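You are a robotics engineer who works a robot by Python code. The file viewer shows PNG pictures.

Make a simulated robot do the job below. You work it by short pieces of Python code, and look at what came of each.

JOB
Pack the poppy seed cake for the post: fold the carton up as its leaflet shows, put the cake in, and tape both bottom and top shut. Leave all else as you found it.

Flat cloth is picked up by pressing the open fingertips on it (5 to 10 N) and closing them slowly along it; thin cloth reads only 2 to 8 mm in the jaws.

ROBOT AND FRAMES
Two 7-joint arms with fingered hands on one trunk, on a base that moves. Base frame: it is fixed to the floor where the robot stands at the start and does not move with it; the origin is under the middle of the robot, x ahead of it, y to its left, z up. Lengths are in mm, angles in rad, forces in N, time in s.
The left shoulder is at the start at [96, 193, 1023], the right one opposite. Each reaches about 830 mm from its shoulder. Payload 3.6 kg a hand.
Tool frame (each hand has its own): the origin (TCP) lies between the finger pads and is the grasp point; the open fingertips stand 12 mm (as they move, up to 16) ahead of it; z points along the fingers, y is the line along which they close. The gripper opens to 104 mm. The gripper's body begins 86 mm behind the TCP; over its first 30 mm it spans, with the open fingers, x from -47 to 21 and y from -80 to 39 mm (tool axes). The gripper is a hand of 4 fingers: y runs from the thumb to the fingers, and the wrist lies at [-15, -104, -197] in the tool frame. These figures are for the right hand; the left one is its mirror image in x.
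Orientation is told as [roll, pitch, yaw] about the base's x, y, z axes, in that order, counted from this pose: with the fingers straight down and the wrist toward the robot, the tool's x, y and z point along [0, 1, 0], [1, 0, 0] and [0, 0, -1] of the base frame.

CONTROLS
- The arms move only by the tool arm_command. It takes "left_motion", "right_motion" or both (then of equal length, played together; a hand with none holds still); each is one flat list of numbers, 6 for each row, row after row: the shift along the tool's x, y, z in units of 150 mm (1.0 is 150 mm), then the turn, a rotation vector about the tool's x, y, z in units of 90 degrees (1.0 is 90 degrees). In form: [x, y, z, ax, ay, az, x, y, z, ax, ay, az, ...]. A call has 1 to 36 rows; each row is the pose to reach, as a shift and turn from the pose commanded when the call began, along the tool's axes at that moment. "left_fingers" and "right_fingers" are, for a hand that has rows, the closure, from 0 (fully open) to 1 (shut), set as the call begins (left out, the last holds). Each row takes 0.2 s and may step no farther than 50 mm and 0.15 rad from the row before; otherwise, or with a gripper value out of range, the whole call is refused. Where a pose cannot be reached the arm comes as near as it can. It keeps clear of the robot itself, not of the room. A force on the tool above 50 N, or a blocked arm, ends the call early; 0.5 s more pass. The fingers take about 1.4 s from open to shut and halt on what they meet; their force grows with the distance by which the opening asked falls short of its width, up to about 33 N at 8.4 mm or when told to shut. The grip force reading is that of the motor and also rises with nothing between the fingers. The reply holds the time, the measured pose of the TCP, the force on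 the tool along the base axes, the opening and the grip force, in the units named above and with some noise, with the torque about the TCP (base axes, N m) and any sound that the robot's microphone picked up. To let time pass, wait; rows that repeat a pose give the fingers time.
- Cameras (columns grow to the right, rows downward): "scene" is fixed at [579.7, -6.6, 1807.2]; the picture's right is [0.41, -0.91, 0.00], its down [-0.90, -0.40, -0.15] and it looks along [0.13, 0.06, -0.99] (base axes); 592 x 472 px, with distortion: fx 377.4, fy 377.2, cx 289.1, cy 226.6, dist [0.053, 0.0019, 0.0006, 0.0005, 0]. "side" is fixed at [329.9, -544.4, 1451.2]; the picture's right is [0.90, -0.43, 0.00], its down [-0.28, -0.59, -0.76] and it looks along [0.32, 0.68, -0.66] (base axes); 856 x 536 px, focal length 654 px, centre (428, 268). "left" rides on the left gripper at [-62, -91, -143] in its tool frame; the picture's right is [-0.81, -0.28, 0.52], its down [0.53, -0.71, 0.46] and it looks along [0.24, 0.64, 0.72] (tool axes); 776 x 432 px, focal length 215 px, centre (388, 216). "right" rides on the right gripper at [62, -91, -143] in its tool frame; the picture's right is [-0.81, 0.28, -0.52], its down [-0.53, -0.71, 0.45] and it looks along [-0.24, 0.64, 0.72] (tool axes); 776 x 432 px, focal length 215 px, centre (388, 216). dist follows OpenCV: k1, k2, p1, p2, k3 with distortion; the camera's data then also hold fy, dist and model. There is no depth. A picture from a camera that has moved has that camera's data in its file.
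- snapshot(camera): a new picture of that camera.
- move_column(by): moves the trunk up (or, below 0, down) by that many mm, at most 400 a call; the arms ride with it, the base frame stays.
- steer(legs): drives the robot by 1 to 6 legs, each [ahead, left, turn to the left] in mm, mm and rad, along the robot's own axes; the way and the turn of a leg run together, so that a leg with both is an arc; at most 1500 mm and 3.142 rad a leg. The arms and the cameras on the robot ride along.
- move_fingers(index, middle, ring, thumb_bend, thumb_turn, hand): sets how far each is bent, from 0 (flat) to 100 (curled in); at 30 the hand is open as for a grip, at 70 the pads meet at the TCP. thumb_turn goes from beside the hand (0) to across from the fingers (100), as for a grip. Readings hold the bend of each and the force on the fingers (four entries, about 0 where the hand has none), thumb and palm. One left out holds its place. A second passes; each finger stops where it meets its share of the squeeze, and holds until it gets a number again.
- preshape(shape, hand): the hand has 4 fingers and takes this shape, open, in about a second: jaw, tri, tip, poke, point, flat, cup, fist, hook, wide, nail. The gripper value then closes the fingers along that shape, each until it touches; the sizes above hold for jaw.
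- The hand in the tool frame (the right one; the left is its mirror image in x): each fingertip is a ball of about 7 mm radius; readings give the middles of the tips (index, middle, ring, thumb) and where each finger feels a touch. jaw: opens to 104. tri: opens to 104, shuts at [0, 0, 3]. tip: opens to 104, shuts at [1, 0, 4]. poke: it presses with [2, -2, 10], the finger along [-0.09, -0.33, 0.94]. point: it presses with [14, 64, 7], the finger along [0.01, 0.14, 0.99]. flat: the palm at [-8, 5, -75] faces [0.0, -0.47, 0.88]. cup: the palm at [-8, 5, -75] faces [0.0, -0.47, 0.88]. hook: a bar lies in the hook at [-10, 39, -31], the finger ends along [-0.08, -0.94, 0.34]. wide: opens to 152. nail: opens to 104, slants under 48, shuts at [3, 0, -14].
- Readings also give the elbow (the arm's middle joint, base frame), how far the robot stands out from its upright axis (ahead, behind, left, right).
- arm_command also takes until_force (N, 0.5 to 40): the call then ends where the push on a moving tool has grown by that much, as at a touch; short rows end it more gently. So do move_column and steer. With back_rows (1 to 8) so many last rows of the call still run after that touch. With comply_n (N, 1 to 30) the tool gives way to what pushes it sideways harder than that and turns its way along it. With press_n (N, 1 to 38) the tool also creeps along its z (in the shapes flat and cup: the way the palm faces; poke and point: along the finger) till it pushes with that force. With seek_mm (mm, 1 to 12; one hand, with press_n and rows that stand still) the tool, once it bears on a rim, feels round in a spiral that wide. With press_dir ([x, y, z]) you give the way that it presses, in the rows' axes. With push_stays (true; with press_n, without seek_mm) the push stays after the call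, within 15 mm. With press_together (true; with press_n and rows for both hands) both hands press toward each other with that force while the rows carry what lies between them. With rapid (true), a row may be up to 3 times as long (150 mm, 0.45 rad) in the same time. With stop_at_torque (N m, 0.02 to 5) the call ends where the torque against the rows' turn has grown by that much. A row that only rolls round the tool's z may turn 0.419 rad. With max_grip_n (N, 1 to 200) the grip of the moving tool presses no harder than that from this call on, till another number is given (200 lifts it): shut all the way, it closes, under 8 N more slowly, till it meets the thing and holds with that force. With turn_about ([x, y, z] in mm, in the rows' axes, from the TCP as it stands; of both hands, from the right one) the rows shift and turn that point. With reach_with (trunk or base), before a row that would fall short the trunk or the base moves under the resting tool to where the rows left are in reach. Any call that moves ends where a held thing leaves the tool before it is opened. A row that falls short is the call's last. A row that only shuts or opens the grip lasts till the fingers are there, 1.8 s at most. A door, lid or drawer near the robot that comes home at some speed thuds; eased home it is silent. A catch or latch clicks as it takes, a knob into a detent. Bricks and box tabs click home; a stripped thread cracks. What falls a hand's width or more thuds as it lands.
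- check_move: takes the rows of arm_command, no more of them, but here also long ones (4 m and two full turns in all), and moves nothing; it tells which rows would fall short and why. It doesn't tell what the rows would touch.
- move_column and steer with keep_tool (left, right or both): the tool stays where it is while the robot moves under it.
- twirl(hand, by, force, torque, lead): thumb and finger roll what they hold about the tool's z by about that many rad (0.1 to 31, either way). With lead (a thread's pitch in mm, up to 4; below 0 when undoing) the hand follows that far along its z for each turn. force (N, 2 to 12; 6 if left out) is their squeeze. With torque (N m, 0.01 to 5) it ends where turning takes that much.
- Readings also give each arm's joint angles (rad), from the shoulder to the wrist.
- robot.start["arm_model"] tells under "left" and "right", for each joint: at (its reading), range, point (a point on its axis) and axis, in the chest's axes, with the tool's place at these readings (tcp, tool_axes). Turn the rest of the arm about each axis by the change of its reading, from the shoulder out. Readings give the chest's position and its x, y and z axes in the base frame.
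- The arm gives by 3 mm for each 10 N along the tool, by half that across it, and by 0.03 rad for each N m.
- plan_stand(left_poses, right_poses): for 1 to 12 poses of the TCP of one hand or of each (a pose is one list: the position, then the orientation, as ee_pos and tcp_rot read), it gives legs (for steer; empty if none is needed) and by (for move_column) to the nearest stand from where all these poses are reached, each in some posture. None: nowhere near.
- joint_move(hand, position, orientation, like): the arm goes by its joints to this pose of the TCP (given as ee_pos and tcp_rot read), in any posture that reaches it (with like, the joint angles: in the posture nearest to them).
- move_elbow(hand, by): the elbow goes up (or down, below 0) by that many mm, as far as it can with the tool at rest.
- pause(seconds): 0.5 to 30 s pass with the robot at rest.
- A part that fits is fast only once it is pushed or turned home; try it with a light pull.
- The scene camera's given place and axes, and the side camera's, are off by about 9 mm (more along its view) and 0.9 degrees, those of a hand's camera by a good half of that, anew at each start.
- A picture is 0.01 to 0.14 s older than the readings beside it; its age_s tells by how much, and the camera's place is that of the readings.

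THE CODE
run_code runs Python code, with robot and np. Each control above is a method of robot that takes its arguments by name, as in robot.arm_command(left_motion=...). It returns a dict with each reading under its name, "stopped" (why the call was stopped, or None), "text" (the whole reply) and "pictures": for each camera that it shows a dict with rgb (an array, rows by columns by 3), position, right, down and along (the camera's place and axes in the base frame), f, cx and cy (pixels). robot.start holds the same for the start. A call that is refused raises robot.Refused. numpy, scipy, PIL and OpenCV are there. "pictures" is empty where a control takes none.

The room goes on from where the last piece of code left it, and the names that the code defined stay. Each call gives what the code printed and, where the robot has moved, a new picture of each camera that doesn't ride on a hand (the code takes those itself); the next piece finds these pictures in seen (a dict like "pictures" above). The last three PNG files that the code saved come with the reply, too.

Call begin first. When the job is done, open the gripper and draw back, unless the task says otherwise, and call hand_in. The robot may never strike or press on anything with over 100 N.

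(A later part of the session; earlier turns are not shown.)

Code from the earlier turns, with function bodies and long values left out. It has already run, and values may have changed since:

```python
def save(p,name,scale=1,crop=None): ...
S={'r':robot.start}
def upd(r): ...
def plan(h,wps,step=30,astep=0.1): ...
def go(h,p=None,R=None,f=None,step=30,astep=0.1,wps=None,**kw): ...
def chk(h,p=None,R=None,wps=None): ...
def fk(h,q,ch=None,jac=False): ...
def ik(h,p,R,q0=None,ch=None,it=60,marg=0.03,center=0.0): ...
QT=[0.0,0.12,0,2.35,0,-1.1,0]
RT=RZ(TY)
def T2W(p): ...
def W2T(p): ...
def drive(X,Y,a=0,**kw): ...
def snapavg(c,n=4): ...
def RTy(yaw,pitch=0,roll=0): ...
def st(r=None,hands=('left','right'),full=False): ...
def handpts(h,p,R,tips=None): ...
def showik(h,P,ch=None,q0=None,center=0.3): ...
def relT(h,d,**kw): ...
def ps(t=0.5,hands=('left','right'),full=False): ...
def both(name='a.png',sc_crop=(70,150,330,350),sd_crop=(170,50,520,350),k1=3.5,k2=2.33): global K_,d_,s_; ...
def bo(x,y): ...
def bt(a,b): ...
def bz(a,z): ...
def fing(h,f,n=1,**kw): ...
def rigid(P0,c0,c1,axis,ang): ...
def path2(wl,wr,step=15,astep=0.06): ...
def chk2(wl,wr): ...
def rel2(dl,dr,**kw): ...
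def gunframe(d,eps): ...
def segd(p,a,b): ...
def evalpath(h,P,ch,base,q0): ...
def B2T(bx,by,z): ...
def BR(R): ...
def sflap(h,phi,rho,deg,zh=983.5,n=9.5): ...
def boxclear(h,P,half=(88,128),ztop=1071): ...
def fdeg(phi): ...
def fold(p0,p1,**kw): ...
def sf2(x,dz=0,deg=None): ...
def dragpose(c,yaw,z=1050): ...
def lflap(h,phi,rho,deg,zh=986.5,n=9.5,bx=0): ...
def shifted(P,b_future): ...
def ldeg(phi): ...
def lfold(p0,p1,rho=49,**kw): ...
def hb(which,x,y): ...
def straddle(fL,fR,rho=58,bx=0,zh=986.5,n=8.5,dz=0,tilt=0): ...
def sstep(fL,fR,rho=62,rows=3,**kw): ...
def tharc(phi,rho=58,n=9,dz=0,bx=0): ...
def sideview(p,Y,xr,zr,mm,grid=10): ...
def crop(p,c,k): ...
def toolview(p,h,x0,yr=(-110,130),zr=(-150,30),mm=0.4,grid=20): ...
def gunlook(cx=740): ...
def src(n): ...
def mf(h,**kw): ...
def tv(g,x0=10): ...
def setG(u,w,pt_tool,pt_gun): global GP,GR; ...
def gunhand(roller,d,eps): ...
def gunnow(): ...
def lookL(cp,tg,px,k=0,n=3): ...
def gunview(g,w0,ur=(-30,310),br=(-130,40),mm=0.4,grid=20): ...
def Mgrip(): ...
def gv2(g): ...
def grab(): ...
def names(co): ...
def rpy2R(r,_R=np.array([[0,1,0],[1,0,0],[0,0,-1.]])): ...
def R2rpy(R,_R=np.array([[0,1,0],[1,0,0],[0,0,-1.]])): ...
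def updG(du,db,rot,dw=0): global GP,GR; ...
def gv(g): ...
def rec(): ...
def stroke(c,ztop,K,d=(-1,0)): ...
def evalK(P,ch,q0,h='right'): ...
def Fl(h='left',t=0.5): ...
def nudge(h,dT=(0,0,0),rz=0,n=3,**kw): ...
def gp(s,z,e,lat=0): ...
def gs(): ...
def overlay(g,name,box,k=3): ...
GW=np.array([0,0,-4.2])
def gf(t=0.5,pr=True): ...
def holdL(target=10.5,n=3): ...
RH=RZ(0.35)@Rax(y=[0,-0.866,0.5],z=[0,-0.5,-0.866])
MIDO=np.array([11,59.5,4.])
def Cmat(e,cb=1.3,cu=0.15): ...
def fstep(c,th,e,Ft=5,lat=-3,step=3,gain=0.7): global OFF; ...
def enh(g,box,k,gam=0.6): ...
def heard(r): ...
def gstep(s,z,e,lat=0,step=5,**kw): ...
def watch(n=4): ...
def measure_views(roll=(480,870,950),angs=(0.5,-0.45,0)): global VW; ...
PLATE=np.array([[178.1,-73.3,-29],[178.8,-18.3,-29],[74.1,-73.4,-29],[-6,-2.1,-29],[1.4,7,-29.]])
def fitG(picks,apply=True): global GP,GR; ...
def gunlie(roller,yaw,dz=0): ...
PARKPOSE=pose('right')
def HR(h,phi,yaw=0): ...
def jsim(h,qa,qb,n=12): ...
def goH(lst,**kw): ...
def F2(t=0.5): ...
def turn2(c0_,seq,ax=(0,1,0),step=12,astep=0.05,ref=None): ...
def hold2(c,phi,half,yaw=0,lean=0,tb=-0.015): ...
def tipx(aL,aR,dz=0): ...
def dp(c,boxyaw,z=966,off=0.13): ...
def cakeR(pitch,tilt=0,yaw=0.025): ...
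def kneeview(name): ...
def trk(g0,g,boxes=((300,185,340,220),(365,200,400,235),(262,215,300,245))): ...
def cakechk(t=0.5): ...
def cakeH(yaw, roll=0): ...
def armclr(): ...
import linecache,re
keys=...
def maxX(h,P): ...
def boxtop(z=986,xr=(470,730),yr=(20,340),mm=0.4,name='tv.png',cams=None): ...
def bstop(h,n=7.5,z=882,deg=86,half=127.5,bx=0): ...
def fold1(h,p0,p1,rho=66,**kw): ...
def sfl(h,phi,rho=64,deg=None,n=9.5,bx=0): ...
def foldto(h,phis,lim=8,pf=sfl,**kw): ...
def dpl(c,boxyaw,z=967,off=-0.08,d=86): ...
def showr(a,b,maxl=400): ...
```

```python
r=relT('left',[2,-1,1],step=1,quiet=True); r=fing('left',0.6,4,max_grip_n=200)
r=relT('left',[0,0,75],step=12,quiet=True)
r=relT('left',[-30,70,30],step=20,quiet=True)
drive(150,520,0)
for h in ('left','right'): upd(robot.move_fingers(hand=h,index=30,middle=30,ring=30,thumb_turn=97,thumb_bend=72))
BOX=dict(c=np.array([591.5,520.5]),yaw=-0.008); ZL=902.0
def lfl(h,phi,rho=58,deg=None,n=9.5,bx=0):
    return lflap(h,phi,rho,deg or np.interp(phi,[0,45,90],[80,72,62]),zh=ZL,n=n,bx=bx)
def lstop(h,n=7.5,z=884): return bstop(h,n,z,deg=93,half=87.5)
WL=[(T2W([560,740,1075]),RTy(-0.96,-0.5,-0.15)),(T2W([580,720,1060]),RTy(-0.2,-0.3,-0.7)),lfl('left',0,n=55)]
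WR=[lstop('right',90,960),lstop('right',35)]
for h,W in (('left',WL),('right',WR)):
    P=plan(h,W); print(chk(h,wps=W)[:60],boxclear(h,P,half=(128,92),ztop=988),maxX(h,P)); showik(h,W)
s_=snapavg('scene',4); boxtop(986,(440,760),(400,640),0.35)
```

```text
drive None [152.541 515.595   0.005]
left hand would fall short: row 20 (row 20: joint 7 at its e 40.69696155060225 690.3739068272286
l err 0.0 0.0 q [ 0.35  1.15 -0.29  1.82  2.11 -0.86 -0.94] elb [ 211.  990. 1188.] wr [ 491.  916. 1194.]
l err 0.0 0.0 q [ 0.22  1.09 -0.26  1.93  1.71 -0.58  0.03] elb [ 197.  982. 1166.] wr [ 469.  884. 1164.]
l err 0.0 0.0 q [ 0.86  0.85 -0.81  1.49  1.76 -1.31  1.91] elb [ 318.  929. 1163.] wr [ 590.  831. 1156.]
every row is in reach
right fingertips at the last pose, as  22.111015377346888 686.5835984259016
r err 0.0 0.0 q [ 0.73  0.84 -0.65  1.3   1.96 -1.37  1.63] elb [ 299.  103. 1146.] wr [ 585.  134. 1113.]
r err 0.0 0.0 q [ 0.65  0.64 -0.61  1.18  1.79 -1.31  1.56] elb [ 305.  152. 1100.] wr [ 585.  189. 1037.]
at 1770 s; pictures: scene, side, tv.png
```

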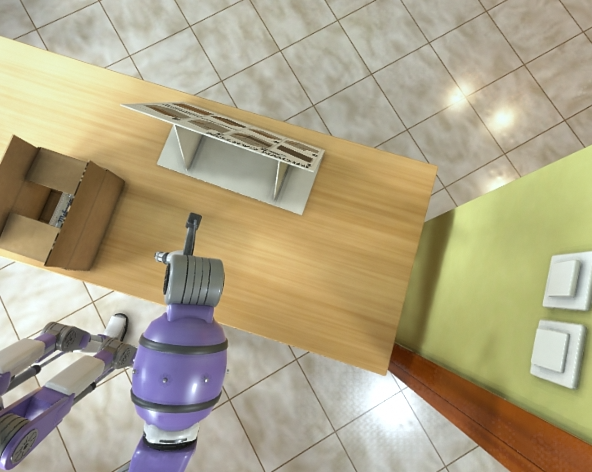

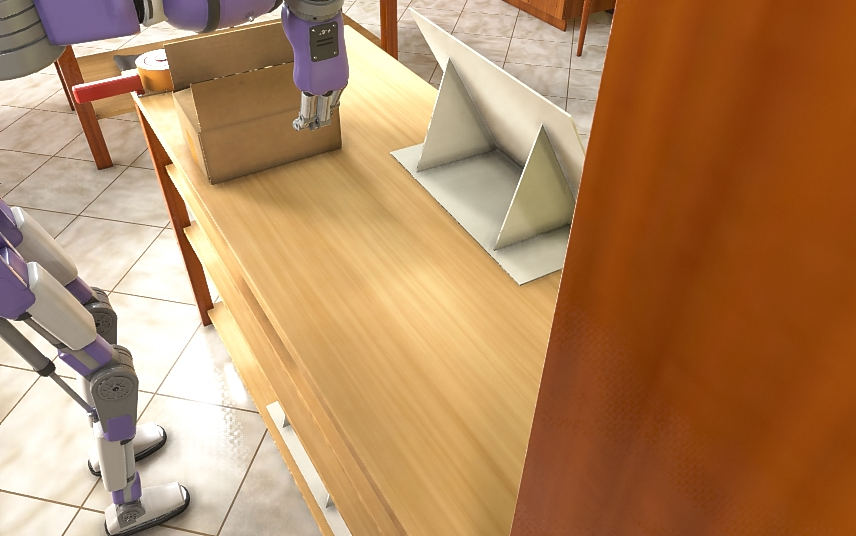

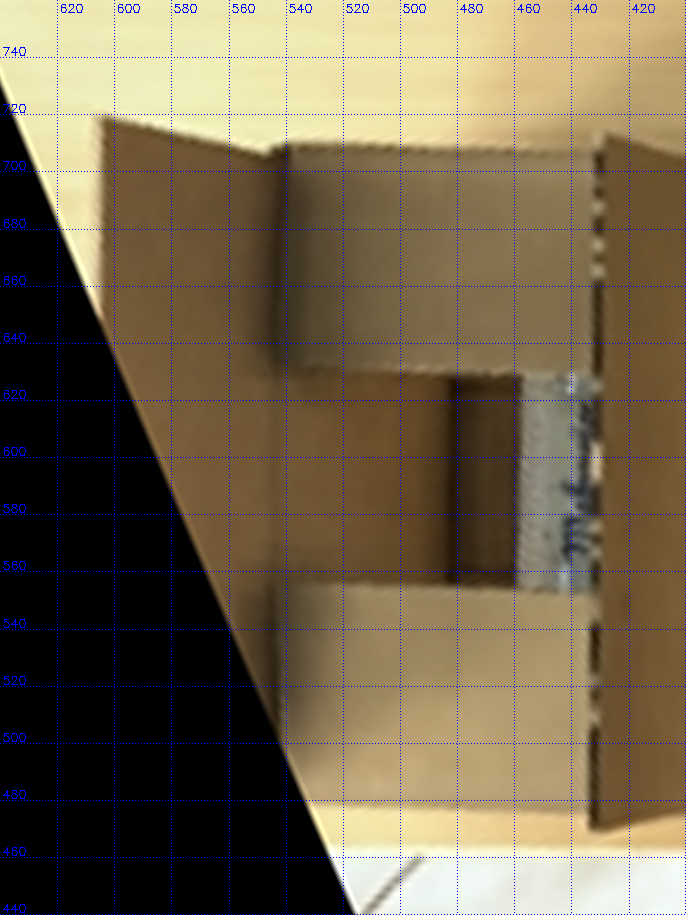

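```python
def jpath(h,p,R,like,n=None):
    q0=np.array(S['r'][h+'_joint angles']); q1,e,a,_=ik(h,p,R,like,center=0.3)
    n=n or int(np.abs(q1-q0).max()/0.25)+2
    W=[fk(h,q0+(q1-q0)*t)[:2] for t in np.linspace(0,1,n+1)[1:-1]]+[(p,R)]
    return W
Pz=lfl('left',0,n=90); Pz=(Pz[0]+[0,0,50],Pz[1])
WL=jpath('left',*Pz,[0.86,0.85,-0.81,1.49,1.76,-1.31,1.91])
P=plan('left',WL); print(len(P),boxclear('left',P,half=(128,92),ztop=988),maxX('left',P),min(W2T(a)[2]-r_ for p,R in P for a,r_ in handpts('left',p,R)))
print(chk('left',wps=WL)[:400]); print([W2T(p).round().tolist() for p,R in WL]); print(S['r']['left_joint angles'])
```

```text
42 70.14779709166183 690.6539038405715 1001.2057243946814
left hand would fall short: row 28 (row 28: joint 7 at its end (1 is at the shoulder); short by 1.0 mm and 1.152 rad; another posture of the arm reaches the last pose; with reach_with the robot looks for a place from which the rows are in reach)
left fingertips at the last pose, as now bent (base frame): [[527.0, 761.0, 1010.0], [510.0, 759.0, 1009.0], [494.0, 761.0, 1009.0], [526.0, 751.0, 1073.0
[[567.0, 727.0, 1072.0], [560.0, 723.0, 1072.0], [555.0, 717.0, 1073.0], [552.0, 711.0, 1075.0], [550.0, 704.0, 1077.0], [551.0, 698.0, 1079.0], [553.0, 692.0, 1081.0], [557.0, 687.0, 1083.0], [563.0, 683.0, 1083.0], [570.0, 681.0, 1083.0], [578.0, 680.0, 1082.0], [587.0, 681.0, 1079.0], [595.0, 685.0, 1075.0], [604.0, 690.0, 1069.0]]
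[1.522, 1.018, -1.473, 1.571, 2.089, -1.274, -1.244]
at 1770 s; pictures: scene, side
```

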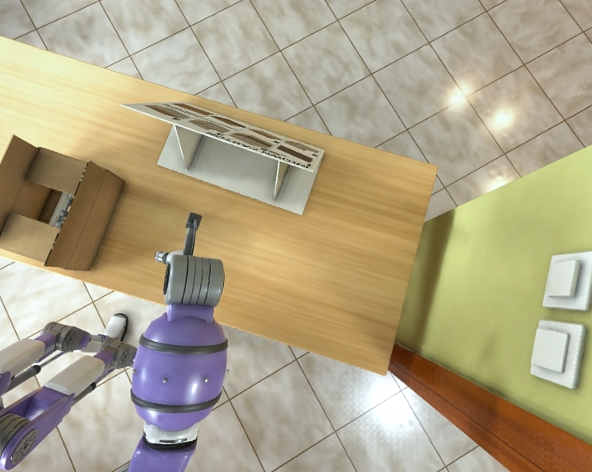

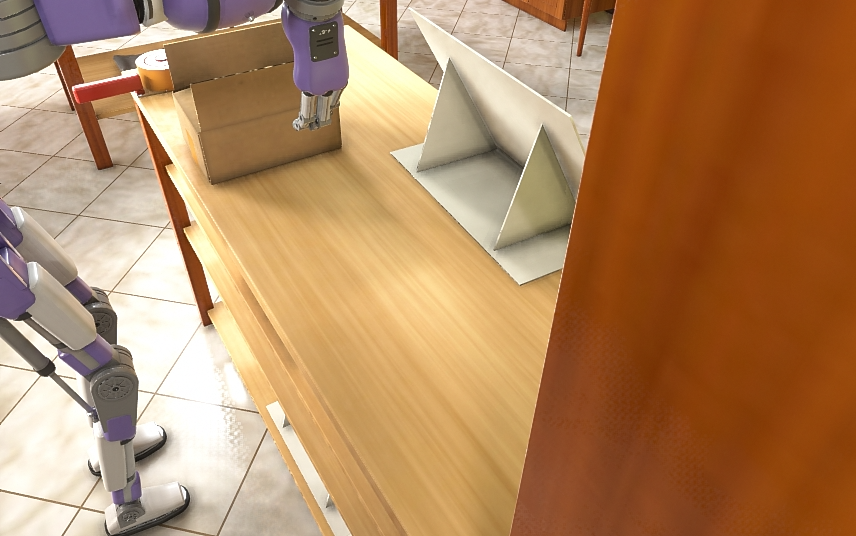

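```python
r=go('left',wps=WL[:7],astep=0.12,quiet=True); print(r['stopped'],r['left_joint angles'])
t_=chk('left',wps=WL[7:]); print(t_[:60])
if t_.startswith('every'):
    r=go('left',wps=WL[7:],astep=0.12,quiet=True); print(r['stopped'],r['left_joint angles'])
    r=go('right',wps=WR,step=20,quiet=True); print(r['stopped'])
    r=go('left',wps=[lfl('left',0,n=55),lfl('left',0,n=18)],step=15,quiet=True)
    r=go('right',*lstop('right',9),step=5,quiet=True); ps()
    ok=foldto('left',[3,10,18,28,40],lim=10,pf=lfl)
both(sc_crop=(0,110,200,310),sd_crop=(130,0,430,220),k1=3.5,k2=3)
```

```text
None [1.592, 1.021, -1.665, 1.548, 2.211, -1.134, 0.227]
every row is in reach
left fingertips at the last pose, as n
None [1.663, 1.037, -1.892, 1.499, 2.388, -1.016, 1.662]
None
t 1785.4  baseT [152.55 515.69   0.  ] trunk [-536.0, 0.0]
  L pT [ 604.3  615.2 1016.5] rpyT [0.034 1.4   1.594] F [-0.  -0.  -0.2] M [-0.02  0.02 -0.03] gap 48.1 g 0.1 ff [0.0, 0.1, 0.1, 0.1, 0.1, 0.1]
  R pT [600.4 415.7 943.1] rpyT [-3.117  1.52   1.584] F [ 0.1 -0.5  0.1] M [-0.01 -0.01 -0.01] gap 47.8 g 0.4 ff [0.1, 0.2, 0.2, 0.1, 0.0, 0.0]
   stops so far : 3
3 F [-0.2 -0.2  0.1] [0.1, 0.0, 0.0, 0.0, 0.0] tip [592. 614. 962.] | other [-0.1 -0.3 -0. ]
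10 F [ 0.2  3.4 -0.2] [0.0, 1.9, 0.0, 0.0, 0.1] tip [593. 606. 959.] | other [-0.1 -2.1  0.5]
18 F [0.4 2.8 1.5] [1.2, 3.3, 0.0, 0.1, 0.0] tip [593. 601. 959.] | other [-0.4 -3.6 -1.3]
28 F [1.2 7.  1.5] [0.0, 7.9, 0.1, 0.0, 0.0] tip [589. 589. 957.] | other [-0.5 -4.7  0.8]
40 F [-0.6  6.3  2.4] [0.0, 5.5, 0.0, 0.0, 0.1] tip [595. 571. 958.] | other [-0.8 -7.6 -0.7]
at 1793 s; pictures: scene, side, a.png
```

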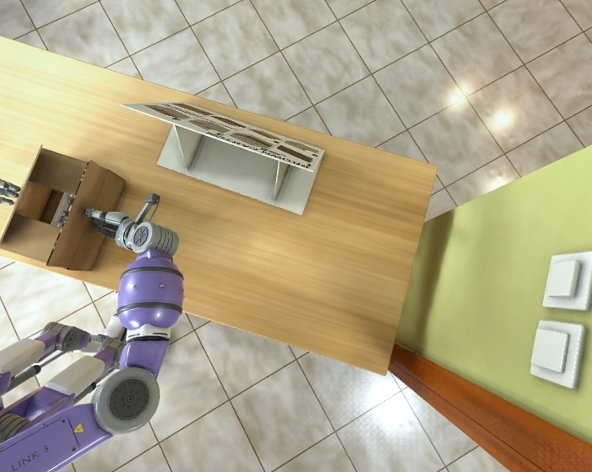

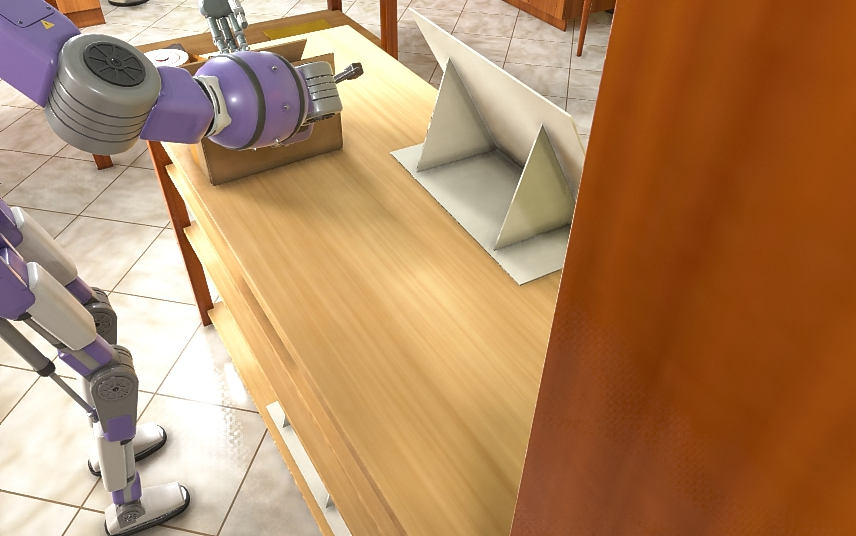

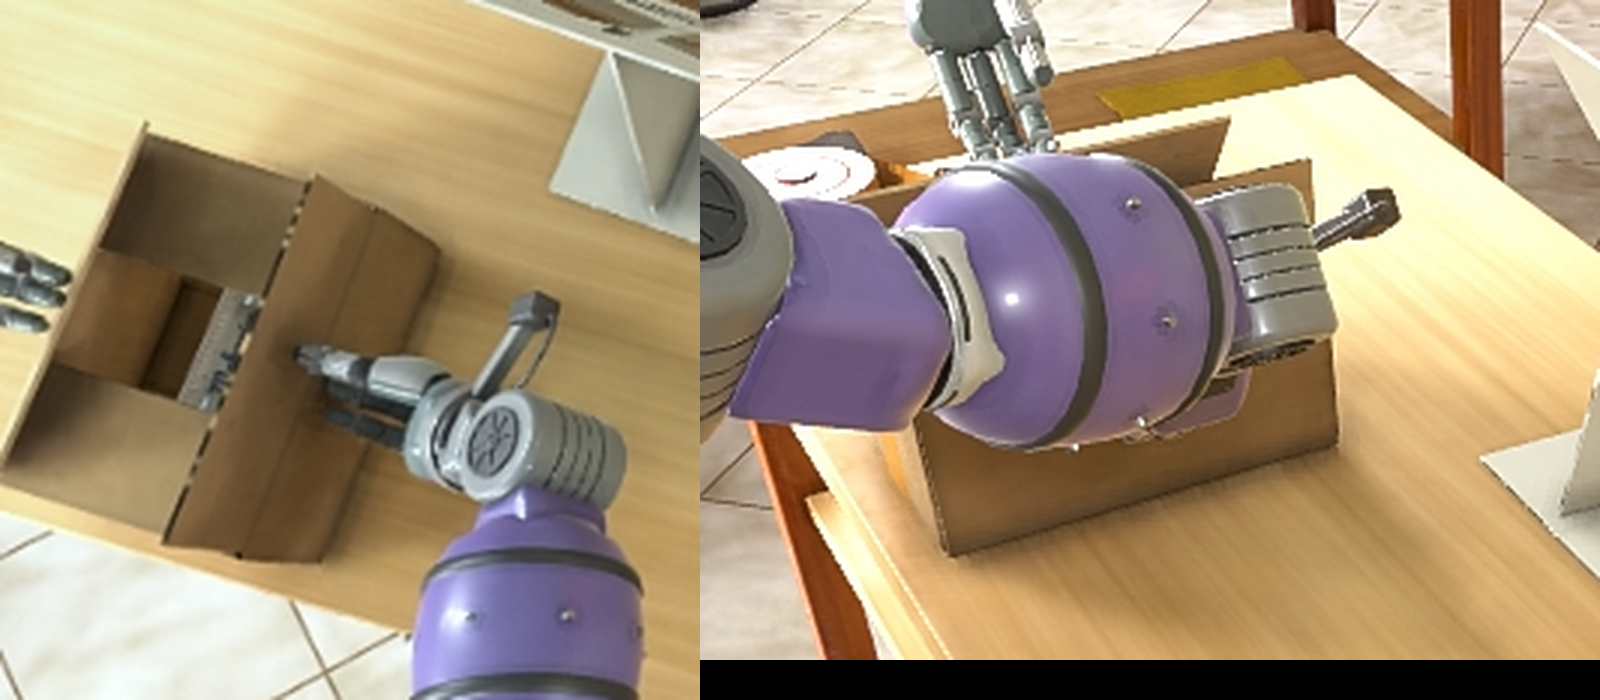

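```python
ok=foldto('left',[50,60,70,80,86,90,93],lim=11,pf=lfl)
ps(8)
gl=snapavg('left',3); save(gl,'left.png',2.5,(280,100,620,400))
both(sc_crop=(0,110,200,310),sd_crop=(130,0,430,220),k1=3.5,k2=3)
```

```text
50 F [-0.7  3.4  4.9] [0.0, 6.9, 0.0, 0.0, 0.1] tip [599. 571. 949.] | other [-0.6 -5.  -1.2]
60 F [1.5 2.1 5.9] [0.0, 5.6, 0.0, 0.0, 0.0] tip [586. 560. 937.] | other [ 0.7 -1.3 -0.1]
70 F [0.7 2.6 4.1] [2.0, 3.1, 0.0, 0.0, 0.0] tip [589. 552. 933.] | other [ 0.4 -0.8 -0.1]
80 F [-0.5  0.9  4.9] [4.0, 1.4, 0.0, 0.0, 0.0] tip [592. 549. 924.] | other [ 0.1 -0.7  0.3]
86 F [-0.3 -0.3  4.6] [4.2, 0.2, 0.0, 0.0, 0.1] tip [590. 549. 916.] | other [-0.1 -0.2 -0.3]
90 F [-0.3 -0.3  5.9] [0.0, 6.6, 0.0, 0.0, 0.0] tip [593. 548. 910.] | other [ 0.  -0.4  0.3]
93 F [1.5 1.9 8.5] [1.5, 6.0, 2.5, 0.0, 0.0] tip [590. 546. 911.] | other [ 0.7 -2.   0.1]
t 1810.7  baseT [152.65 515.68   0.  ] trunk [-536.0, 0.0]
  L pT [601.5 523.6 963.6] rpyT [0.    1.079 1.563] F [ 0.5  1.5 11.4] M [ 0.14  0.05 -0.06] gap 44.8 g 3.1 ff [0.0, 1.7, 4.4, 0.0, 0.1, 0.0]
  R pT [602.5 415.1 943.8] rpyT [3.009 1.523 1.427] F [ 0.  -2.  -0.8] M [-0.09  0.03  0.03] gap 46.5 g 0.3 ff [0.0, 1.4, 0.0, 0.0, 0.0, 0.0]
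   left_touch : [None, [11.7, 63.4, 7.2], [24.1, 63.1, 5.9], None]
   right_touch : [None, [-16.2, 58.6, 11.2], None, None]
   stops so far : 3
at 1811 s; pictures: scene, side, left.png, a.png
```

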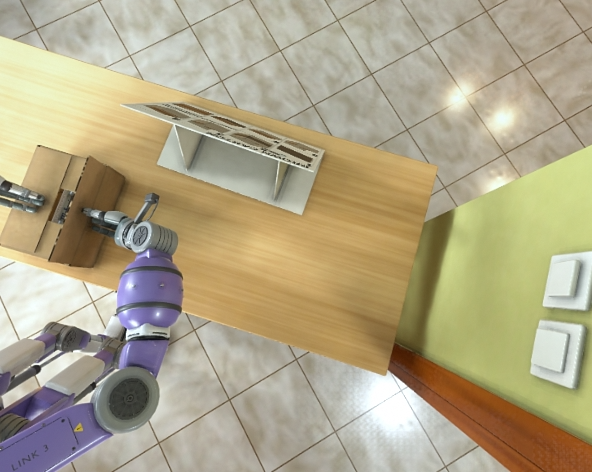

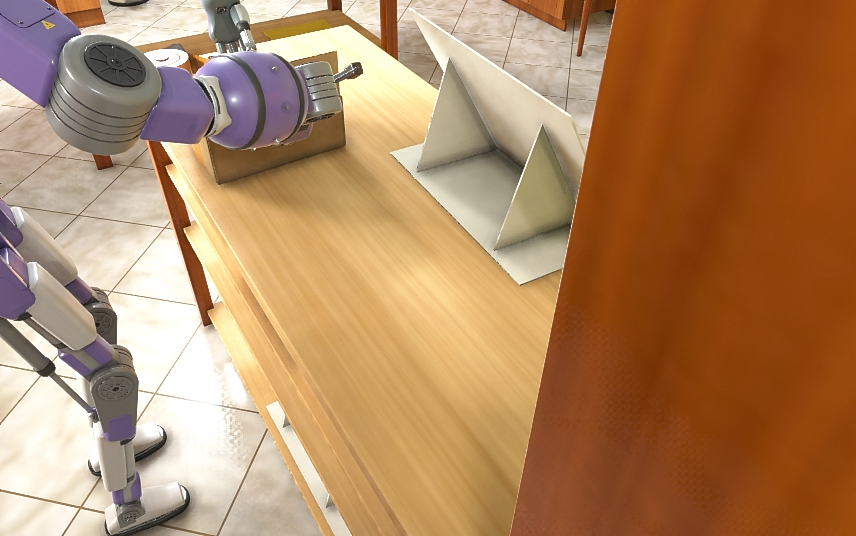

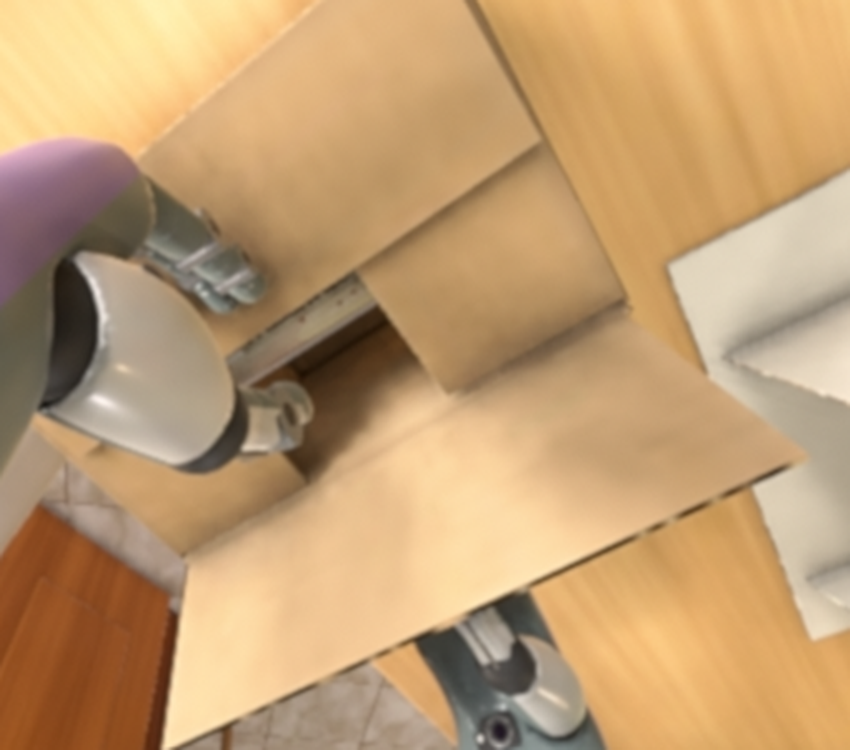

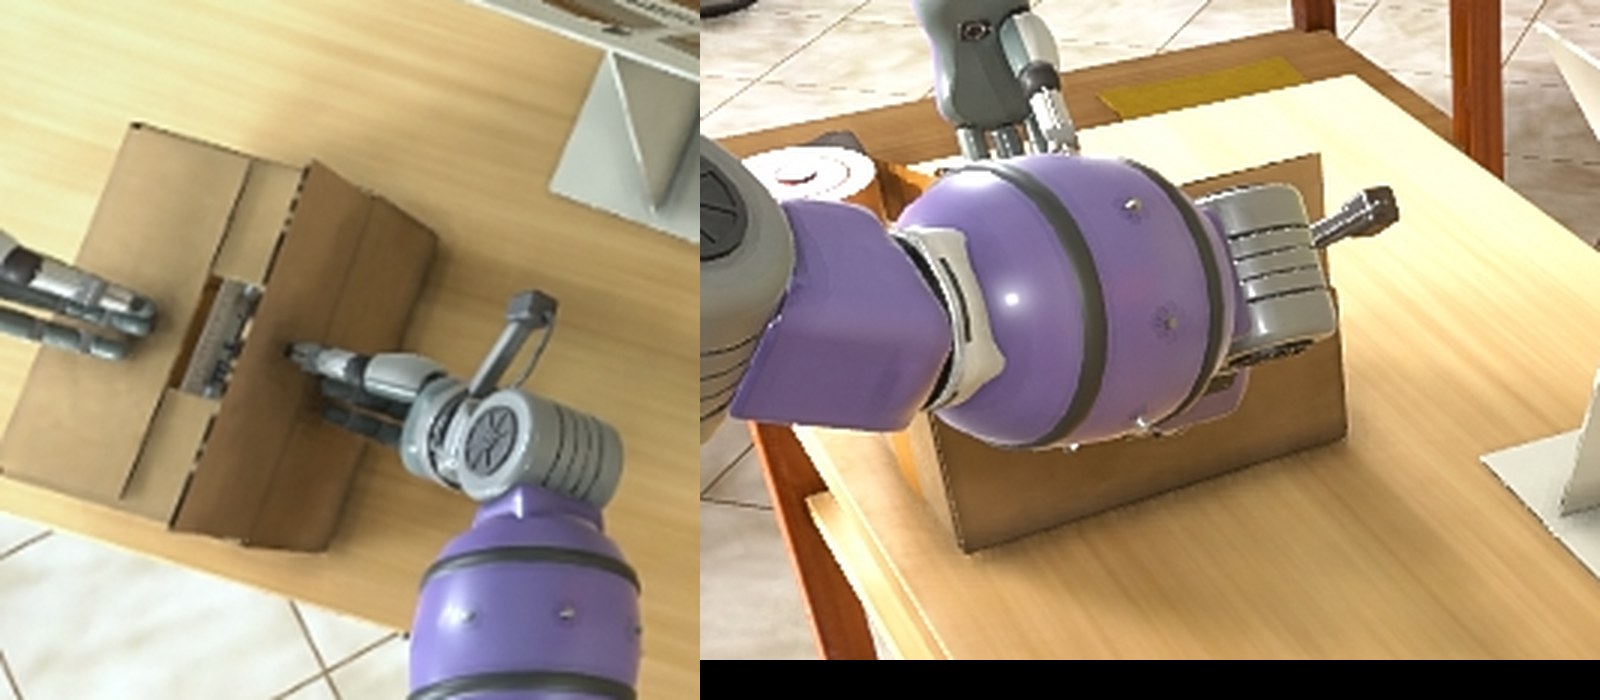

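```python
print('near R',bz((966,553),800),'far R',bz((1347,441),800),bz((440,240),800))
BOX=dict(c=np.array([600.5,519.]),yaw=-0.003)
r=go('left',wps=[lfl('left',x) for x in (85,75,65,55)]+[lfl('left',45,n=30)],step=6,quiet=True)
r=go('left',wps=[lstop('left',50,950),lstop('left',30),lstop('left',9)],step=10,quiet=True); Fl('left')
r=go('right',wps=[lstop('right',30),lfl('right',-3,n=35),lfl('right',-3,n=15)],step=10,quiet=True); ps()
ok=foldto('right',[0,8,18,28,40,50],lim=10,pf=lfl)
both(sc_crop=(0,110,200,310),sd_crop=(130,0,430,220),k1=3.5,k2=3)
```

```text
near R [476.3 429.6 800. ] far R [725.2 431.1 800. ] [724.7 433.8 800. ]
l [610.8 624.2 942.3] F [-0.1  2.2  0.8] M [ 0.15  0.03 -0.05] [0.0, 2.0, 0.0, 0.0, 0.0, 0.1]
t 1823.3  baseT [152.55 515.69   0.  ] trunk [-536.0, 0.0]
  L pT [610.8 621.9 942.4] rpyT [-3.114  1.515 -1.546] F [-0.2  0.1  0. ] M [-0.01  0.03 -0.02] gap 48.8 g 0.2 ff [0.0, 0.1, 0.0, 0.0, 0.0, 0.0]
  R pT [ 610.3  424.7 1018.4] rpyT [-0.007  1.399 -1.581] F [-0.1 -0.3  0.2] M [-0.02 -0.05  0.01] gap 46.5 g 0.0 ff [0.0, 0.0, 0.0, 0.0, 0.0, 0.0]
   stops so far : 3
0 F [ 0.1 -1.7 -0.4] [0.0, 0.5, 0.1, 0.0, 0.1] tip [600. 422. 961.] | other [ 0.  -0.2  0. ]
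8 F [ 0.3 -2.7  0.1] [0.7, 0.7, 0.1, 0.0, 0.0] tip [599. 429. 960.] | other [0.1 2.4 0.3]
18 F [-1.2 -4.9  0.3] [0.1, 5.1, 0.0, 0.1, 0.0] tip [603. 441. 961.] | other [-0.4  5.   1.3]
28 F [ 0.1 -6.9  2.6] [0.0, 8.0, 0.1, 0.0, 0.1] tip [603. 448. 954.] | other [-0.6  5.1 -0.1]
40 F [-1.4 -5.1  3.7] [0.1, 6.4, 0.0, 0.1, 0.1] tip [603. 462. 953.] | other [-0.3  6.2 -1.2]
50 F [ 0.  -3.5  4.7] [0.0, 5.1, 0.0, 0.0, 0.0] tip [604. 470. 945.] | other [ 0.8  4.  -1.3]
at 1833 s; pictures: scene, side, a.png
```

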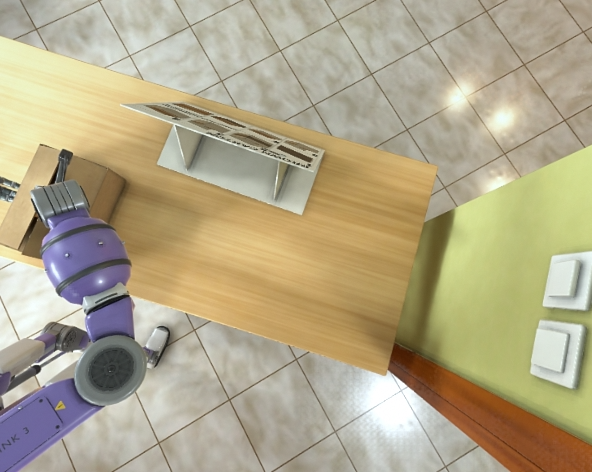

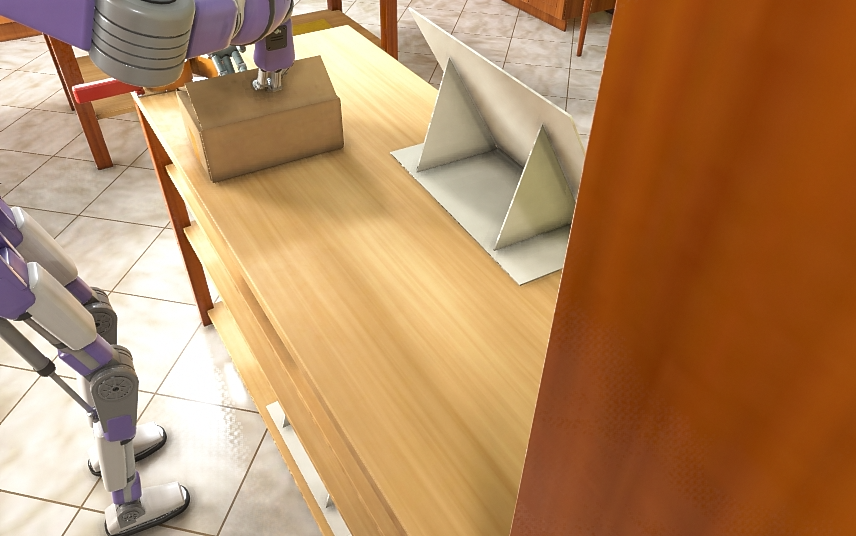

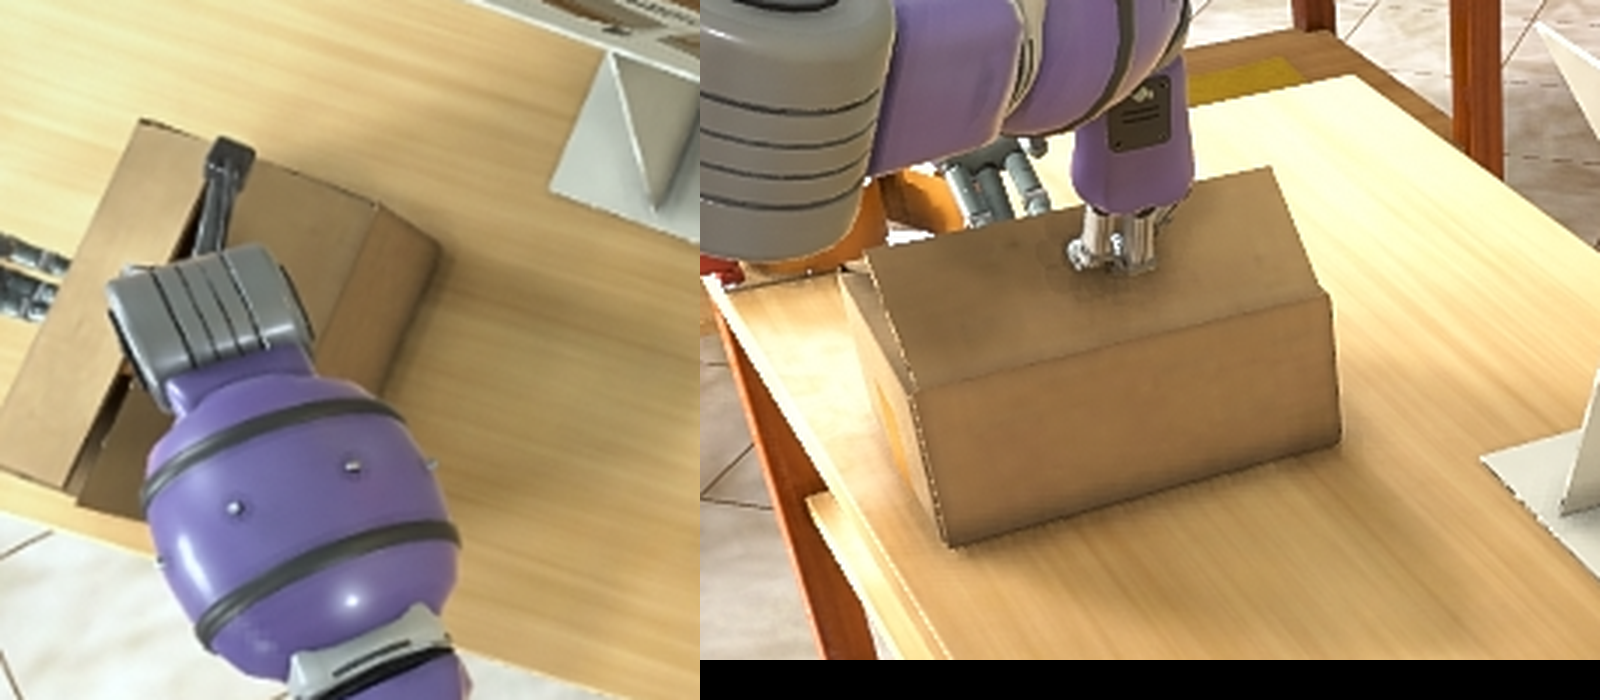

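```python
ok=foldto('right',[60,70,80,86,90,92],lim=11,pf=lfl)
r=relT('left',[0,20,0],step=5,quiet=True)
ps(10)
r=go('right',wps=[lfl('right',x) for x in (85,75,65,55)]+[lfl('right',45,n=30)],step=6,quiet=True)
rel2([0,50,120],[-20,-170,70],step=15,quiet=True); ps()
gl=snapavg('left',3); gr=snapavg('right',3)
both(sc_crop=(0,110,200,310),sd_crop=(130,0,430,220),k1=3.5,k2=3)
save(np.hstack([gl['rgb'][120:400,300:620],gr['rgb'][120:400,156:476]]),'b.png',2.6)
```

```text
60 F [ 0.4 -3.5  3.9] [2.6, 2.9, 0.0, 0.1, 0.0] tip [598. 484. 941.] | other [-0.4  3.2  0.7]
70 F [-1.4 -1.2  5.7] [6.9, 0.1, 0.1, 0.1, 0.0] tip [608. 482. 929.] | other [-1.1  2.6  0. ]
80 F [ 0.9 -0.2  6.1] [1.1, 0.0, 3.6, 0.0, 0.0] tip [603. 487. 922.] | other [-0.1  3.8 -1.5]
86 F [-0.  -1.4  4.5] [0.0, 4.8, 0.0, 0.1, 0.1] tip [598. 492. 915.] | other [ 0.1  4.2 -1. ]
90 F [-2.1 -0.4  6.1] [0.0, 4.2, 0.0, 0.0, 0.1] tip [603. 492. 912.] | other [-0.1  3.8 -1.5]
92 F [-0.8 -0.7  8.3] [1.8, 3.7, 4.8, 0.0, 0.0] tip [604. 494. 912.] | other [-0.2  1.8 -0.1]
t 1852.9  baseT [152.55 515.69   0.  ] trunk [-536.0, 0.0]
  L pT [610.2 642.9 942.4] rpyT [ 3.139  1.513 -1.576] F [0. 0. 0.] M [-0.01  0.    0.01] gap 48.8 g 0.0 ff [0.1, 0.0, 0.1, 0.0, 0.0, 0.0]
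  R pT [611.1 517.1 964.2] rpyT [ 0.001  1.083 -1.573] F [-0.  -1.4  9.7] M [-0.22  0.01 -0.03] gap 47.6 g 5.4 ff [7.4, 2.5, 0.2, 0.0, 0.1, 0.0]
   right_touch : [[6.2, 65.9, 6.1], [-8.9, 66.4, 6.3], None, None]
   stops so far : 3
t 1860.2  baseT [152.55 515.69   0.  ] trunk [-536.0, 0.0]
  L pT [ 611.3  692.3 1064.4] rpyT [ 3.131  1.514 -1.581] F [-0.  0.  0.] M [0.   0.02 0.  ] gap 48.8 g 0.0 ff [0.1, 0.1, 0.0, 0.0, 0.0, 0.1]
  R pT [ 593.4  299.1 1087.6] rpyT [-0.003  1.253 -1.583] F [-0.1 -0.   0. ] M [ 0.01 -0.03  0.  ] gap 46.7 g 0.1 ff [0.2, 0.0, 0.1, 0.0, 0.0, 0.0]
   stops so far : 3
at 1860 s; pictures: scene, side, a.png, b.png
```

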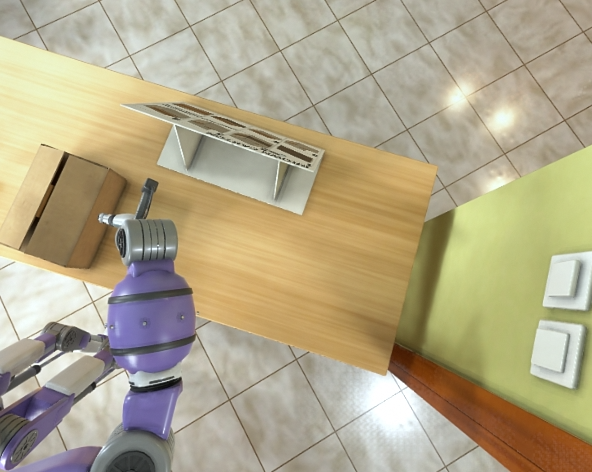

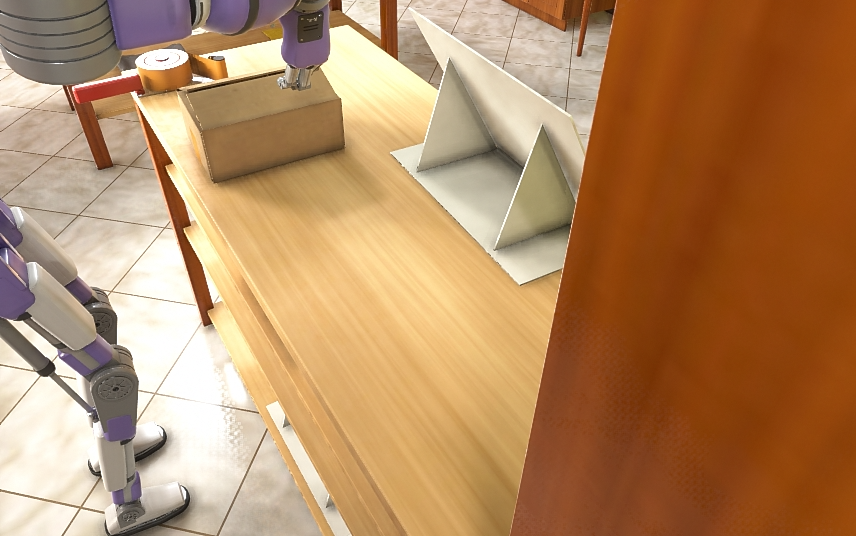

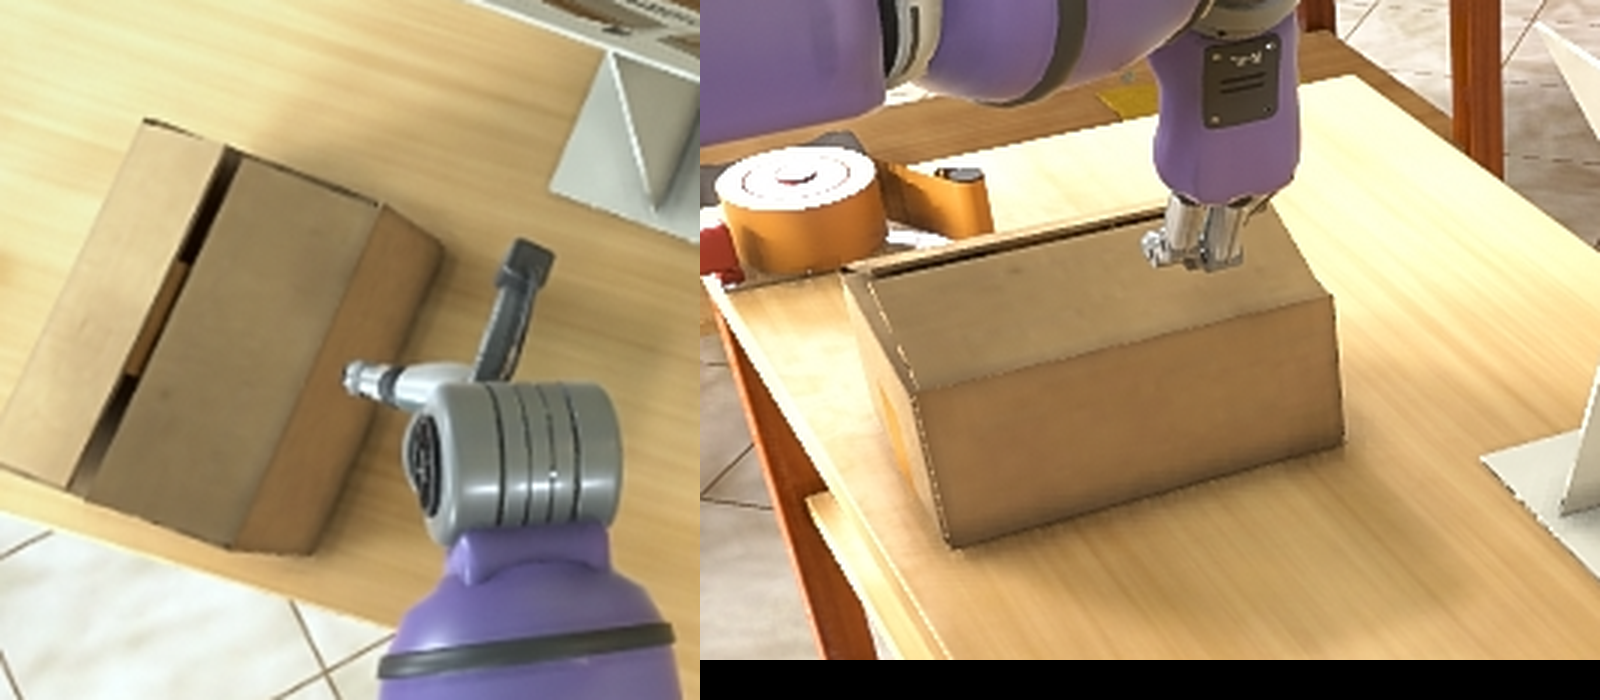

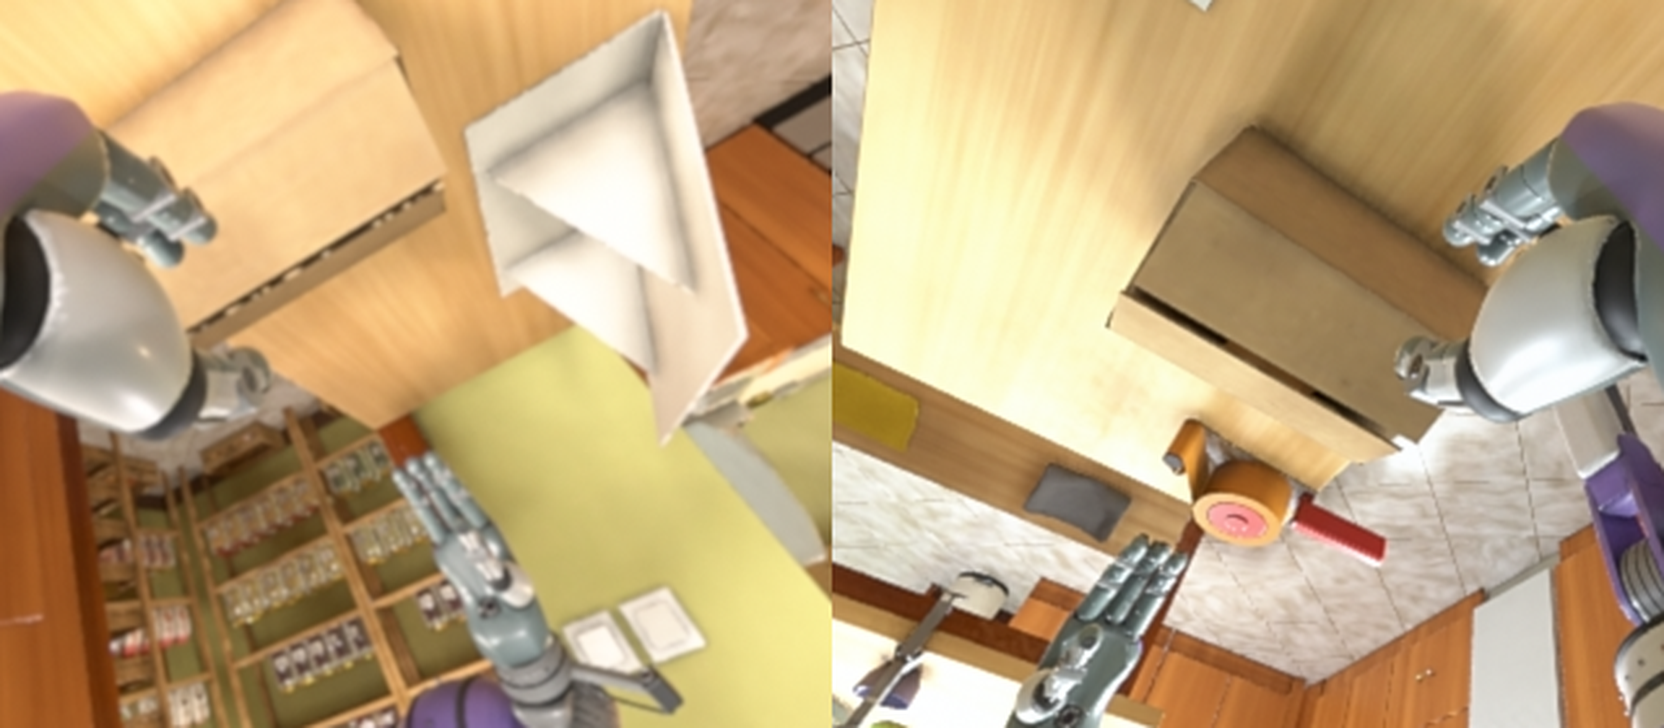

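```python
showr(102,105); showr(163,167); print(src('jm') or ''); print(QT, W2T(PARKPOSE[0]), (RT.T@PARKPOSE[1]).round(3)); st(full=True)
```

```text
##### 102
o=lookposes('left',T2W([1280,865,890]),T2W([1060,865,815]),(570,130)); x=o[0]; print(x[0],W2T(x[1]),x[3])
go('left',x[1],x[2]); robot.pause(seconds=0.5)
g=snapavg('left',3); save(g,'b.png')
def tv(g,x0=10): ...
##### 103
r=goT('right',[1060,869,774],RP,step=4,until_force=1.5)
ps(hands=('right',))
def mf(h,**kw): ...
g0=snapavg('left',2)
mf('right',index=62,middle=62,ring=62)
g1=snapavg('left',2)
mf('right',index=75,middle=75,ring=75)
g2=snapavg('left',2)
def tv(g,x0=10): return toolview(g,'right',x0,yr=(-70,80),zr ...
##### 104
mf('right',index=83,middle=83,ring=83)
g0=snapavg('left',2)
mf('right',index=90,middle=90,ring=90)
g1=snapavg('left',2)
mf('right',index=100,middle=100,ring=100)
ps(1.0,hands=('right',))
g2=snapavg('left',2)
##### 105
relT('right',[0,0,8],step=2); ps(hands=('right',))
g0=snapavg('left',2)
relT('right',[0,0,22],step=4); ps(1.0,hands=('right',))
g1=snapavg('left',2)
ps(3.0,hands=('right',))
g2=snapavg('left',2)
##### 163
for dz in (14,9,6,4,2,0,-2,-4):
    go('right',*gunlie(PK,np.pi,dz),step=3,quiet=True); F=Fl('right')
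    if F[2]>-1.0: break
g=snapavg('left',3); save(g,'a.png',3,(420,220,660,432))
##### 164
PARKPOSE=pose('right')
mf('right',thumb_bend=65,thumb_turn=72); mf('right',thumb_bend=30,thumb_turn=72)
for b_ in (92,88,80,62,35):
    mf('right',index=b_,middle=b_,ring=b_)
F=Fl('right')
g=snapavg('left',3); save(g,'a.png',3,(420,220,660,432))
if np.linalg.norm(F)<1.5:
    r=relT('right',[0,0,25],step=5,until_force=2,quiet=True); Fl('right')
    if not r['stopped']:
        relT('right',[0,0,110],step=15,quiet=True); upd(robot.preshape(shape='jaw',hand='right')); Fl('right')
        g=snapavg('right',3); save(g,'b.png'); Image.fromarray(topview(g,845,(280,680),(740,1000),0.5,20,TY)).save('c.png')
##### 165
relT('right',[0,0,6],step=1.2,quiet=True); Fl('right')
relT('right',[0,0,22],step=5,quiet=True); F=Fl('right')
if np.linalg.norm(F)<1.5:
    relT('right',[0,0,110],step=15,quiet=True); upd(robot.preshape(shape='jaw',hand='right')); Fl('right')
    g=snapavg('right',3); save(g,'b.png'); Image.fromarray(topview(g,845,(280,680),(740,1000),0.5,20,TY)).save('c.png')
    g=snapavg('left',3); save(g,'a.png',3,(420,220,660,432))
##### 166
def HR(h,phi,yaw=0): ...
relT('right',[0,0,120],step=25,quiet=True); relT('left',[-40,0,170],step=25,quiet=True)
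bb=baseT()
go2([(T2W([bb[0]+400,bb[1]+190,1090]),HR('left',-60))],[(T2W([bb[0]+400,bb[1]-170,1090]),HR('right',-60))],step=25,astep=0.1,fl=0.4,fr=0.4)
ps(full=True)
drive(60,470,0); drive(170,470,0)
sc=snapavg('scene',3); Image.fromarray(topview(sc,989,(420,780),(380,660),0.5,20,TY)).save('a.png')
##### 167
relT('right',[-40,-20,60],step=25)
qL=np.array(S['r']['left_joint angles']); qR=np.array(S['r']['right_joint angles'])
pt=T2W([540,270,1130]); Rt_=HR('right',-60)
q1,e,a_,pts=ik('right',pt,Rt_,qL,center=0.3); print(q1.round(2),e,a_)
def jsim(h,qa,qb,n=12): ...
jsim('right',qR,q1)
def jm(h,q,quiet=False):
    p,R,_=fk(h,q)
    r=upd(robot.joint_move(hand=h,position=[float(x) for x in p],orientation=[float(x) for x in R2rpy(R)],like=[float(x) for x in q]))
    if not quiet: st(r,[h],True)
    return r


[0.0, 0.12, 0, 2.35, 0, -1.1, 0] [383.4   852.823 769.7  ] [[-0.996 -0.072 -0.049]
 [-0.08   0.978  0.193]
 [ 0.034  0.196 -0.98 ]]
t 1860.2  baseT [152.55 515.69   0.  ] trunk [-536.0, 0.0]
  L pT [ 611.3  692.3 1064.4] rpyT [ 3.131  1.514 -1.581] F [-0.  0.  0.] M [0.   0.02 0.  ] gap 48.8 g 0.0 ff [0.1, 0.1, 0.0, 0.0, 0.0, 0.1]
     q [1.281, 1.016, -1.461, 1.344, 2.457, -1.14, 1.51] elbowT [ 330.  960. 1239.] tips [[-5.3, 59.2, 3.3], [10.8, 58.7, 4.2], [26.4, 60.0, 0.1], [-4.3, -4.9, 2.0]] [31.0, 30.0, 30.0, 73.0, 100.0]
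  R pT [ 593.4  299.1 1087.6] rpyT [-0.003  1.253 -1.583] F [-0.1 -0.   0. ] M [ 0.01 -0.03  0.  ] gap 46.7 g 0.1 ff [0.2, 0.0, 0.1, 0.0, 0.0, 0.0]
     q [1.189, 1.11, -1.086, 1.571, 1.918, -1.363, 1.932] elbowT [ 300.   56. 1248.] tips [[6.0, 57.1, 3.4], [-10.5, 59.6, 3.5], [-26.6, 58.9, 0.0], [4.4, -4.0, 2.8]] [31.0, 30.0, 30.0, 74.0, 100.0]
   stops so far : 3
at 1860 s; pictures: none, as the robot has not moved
```

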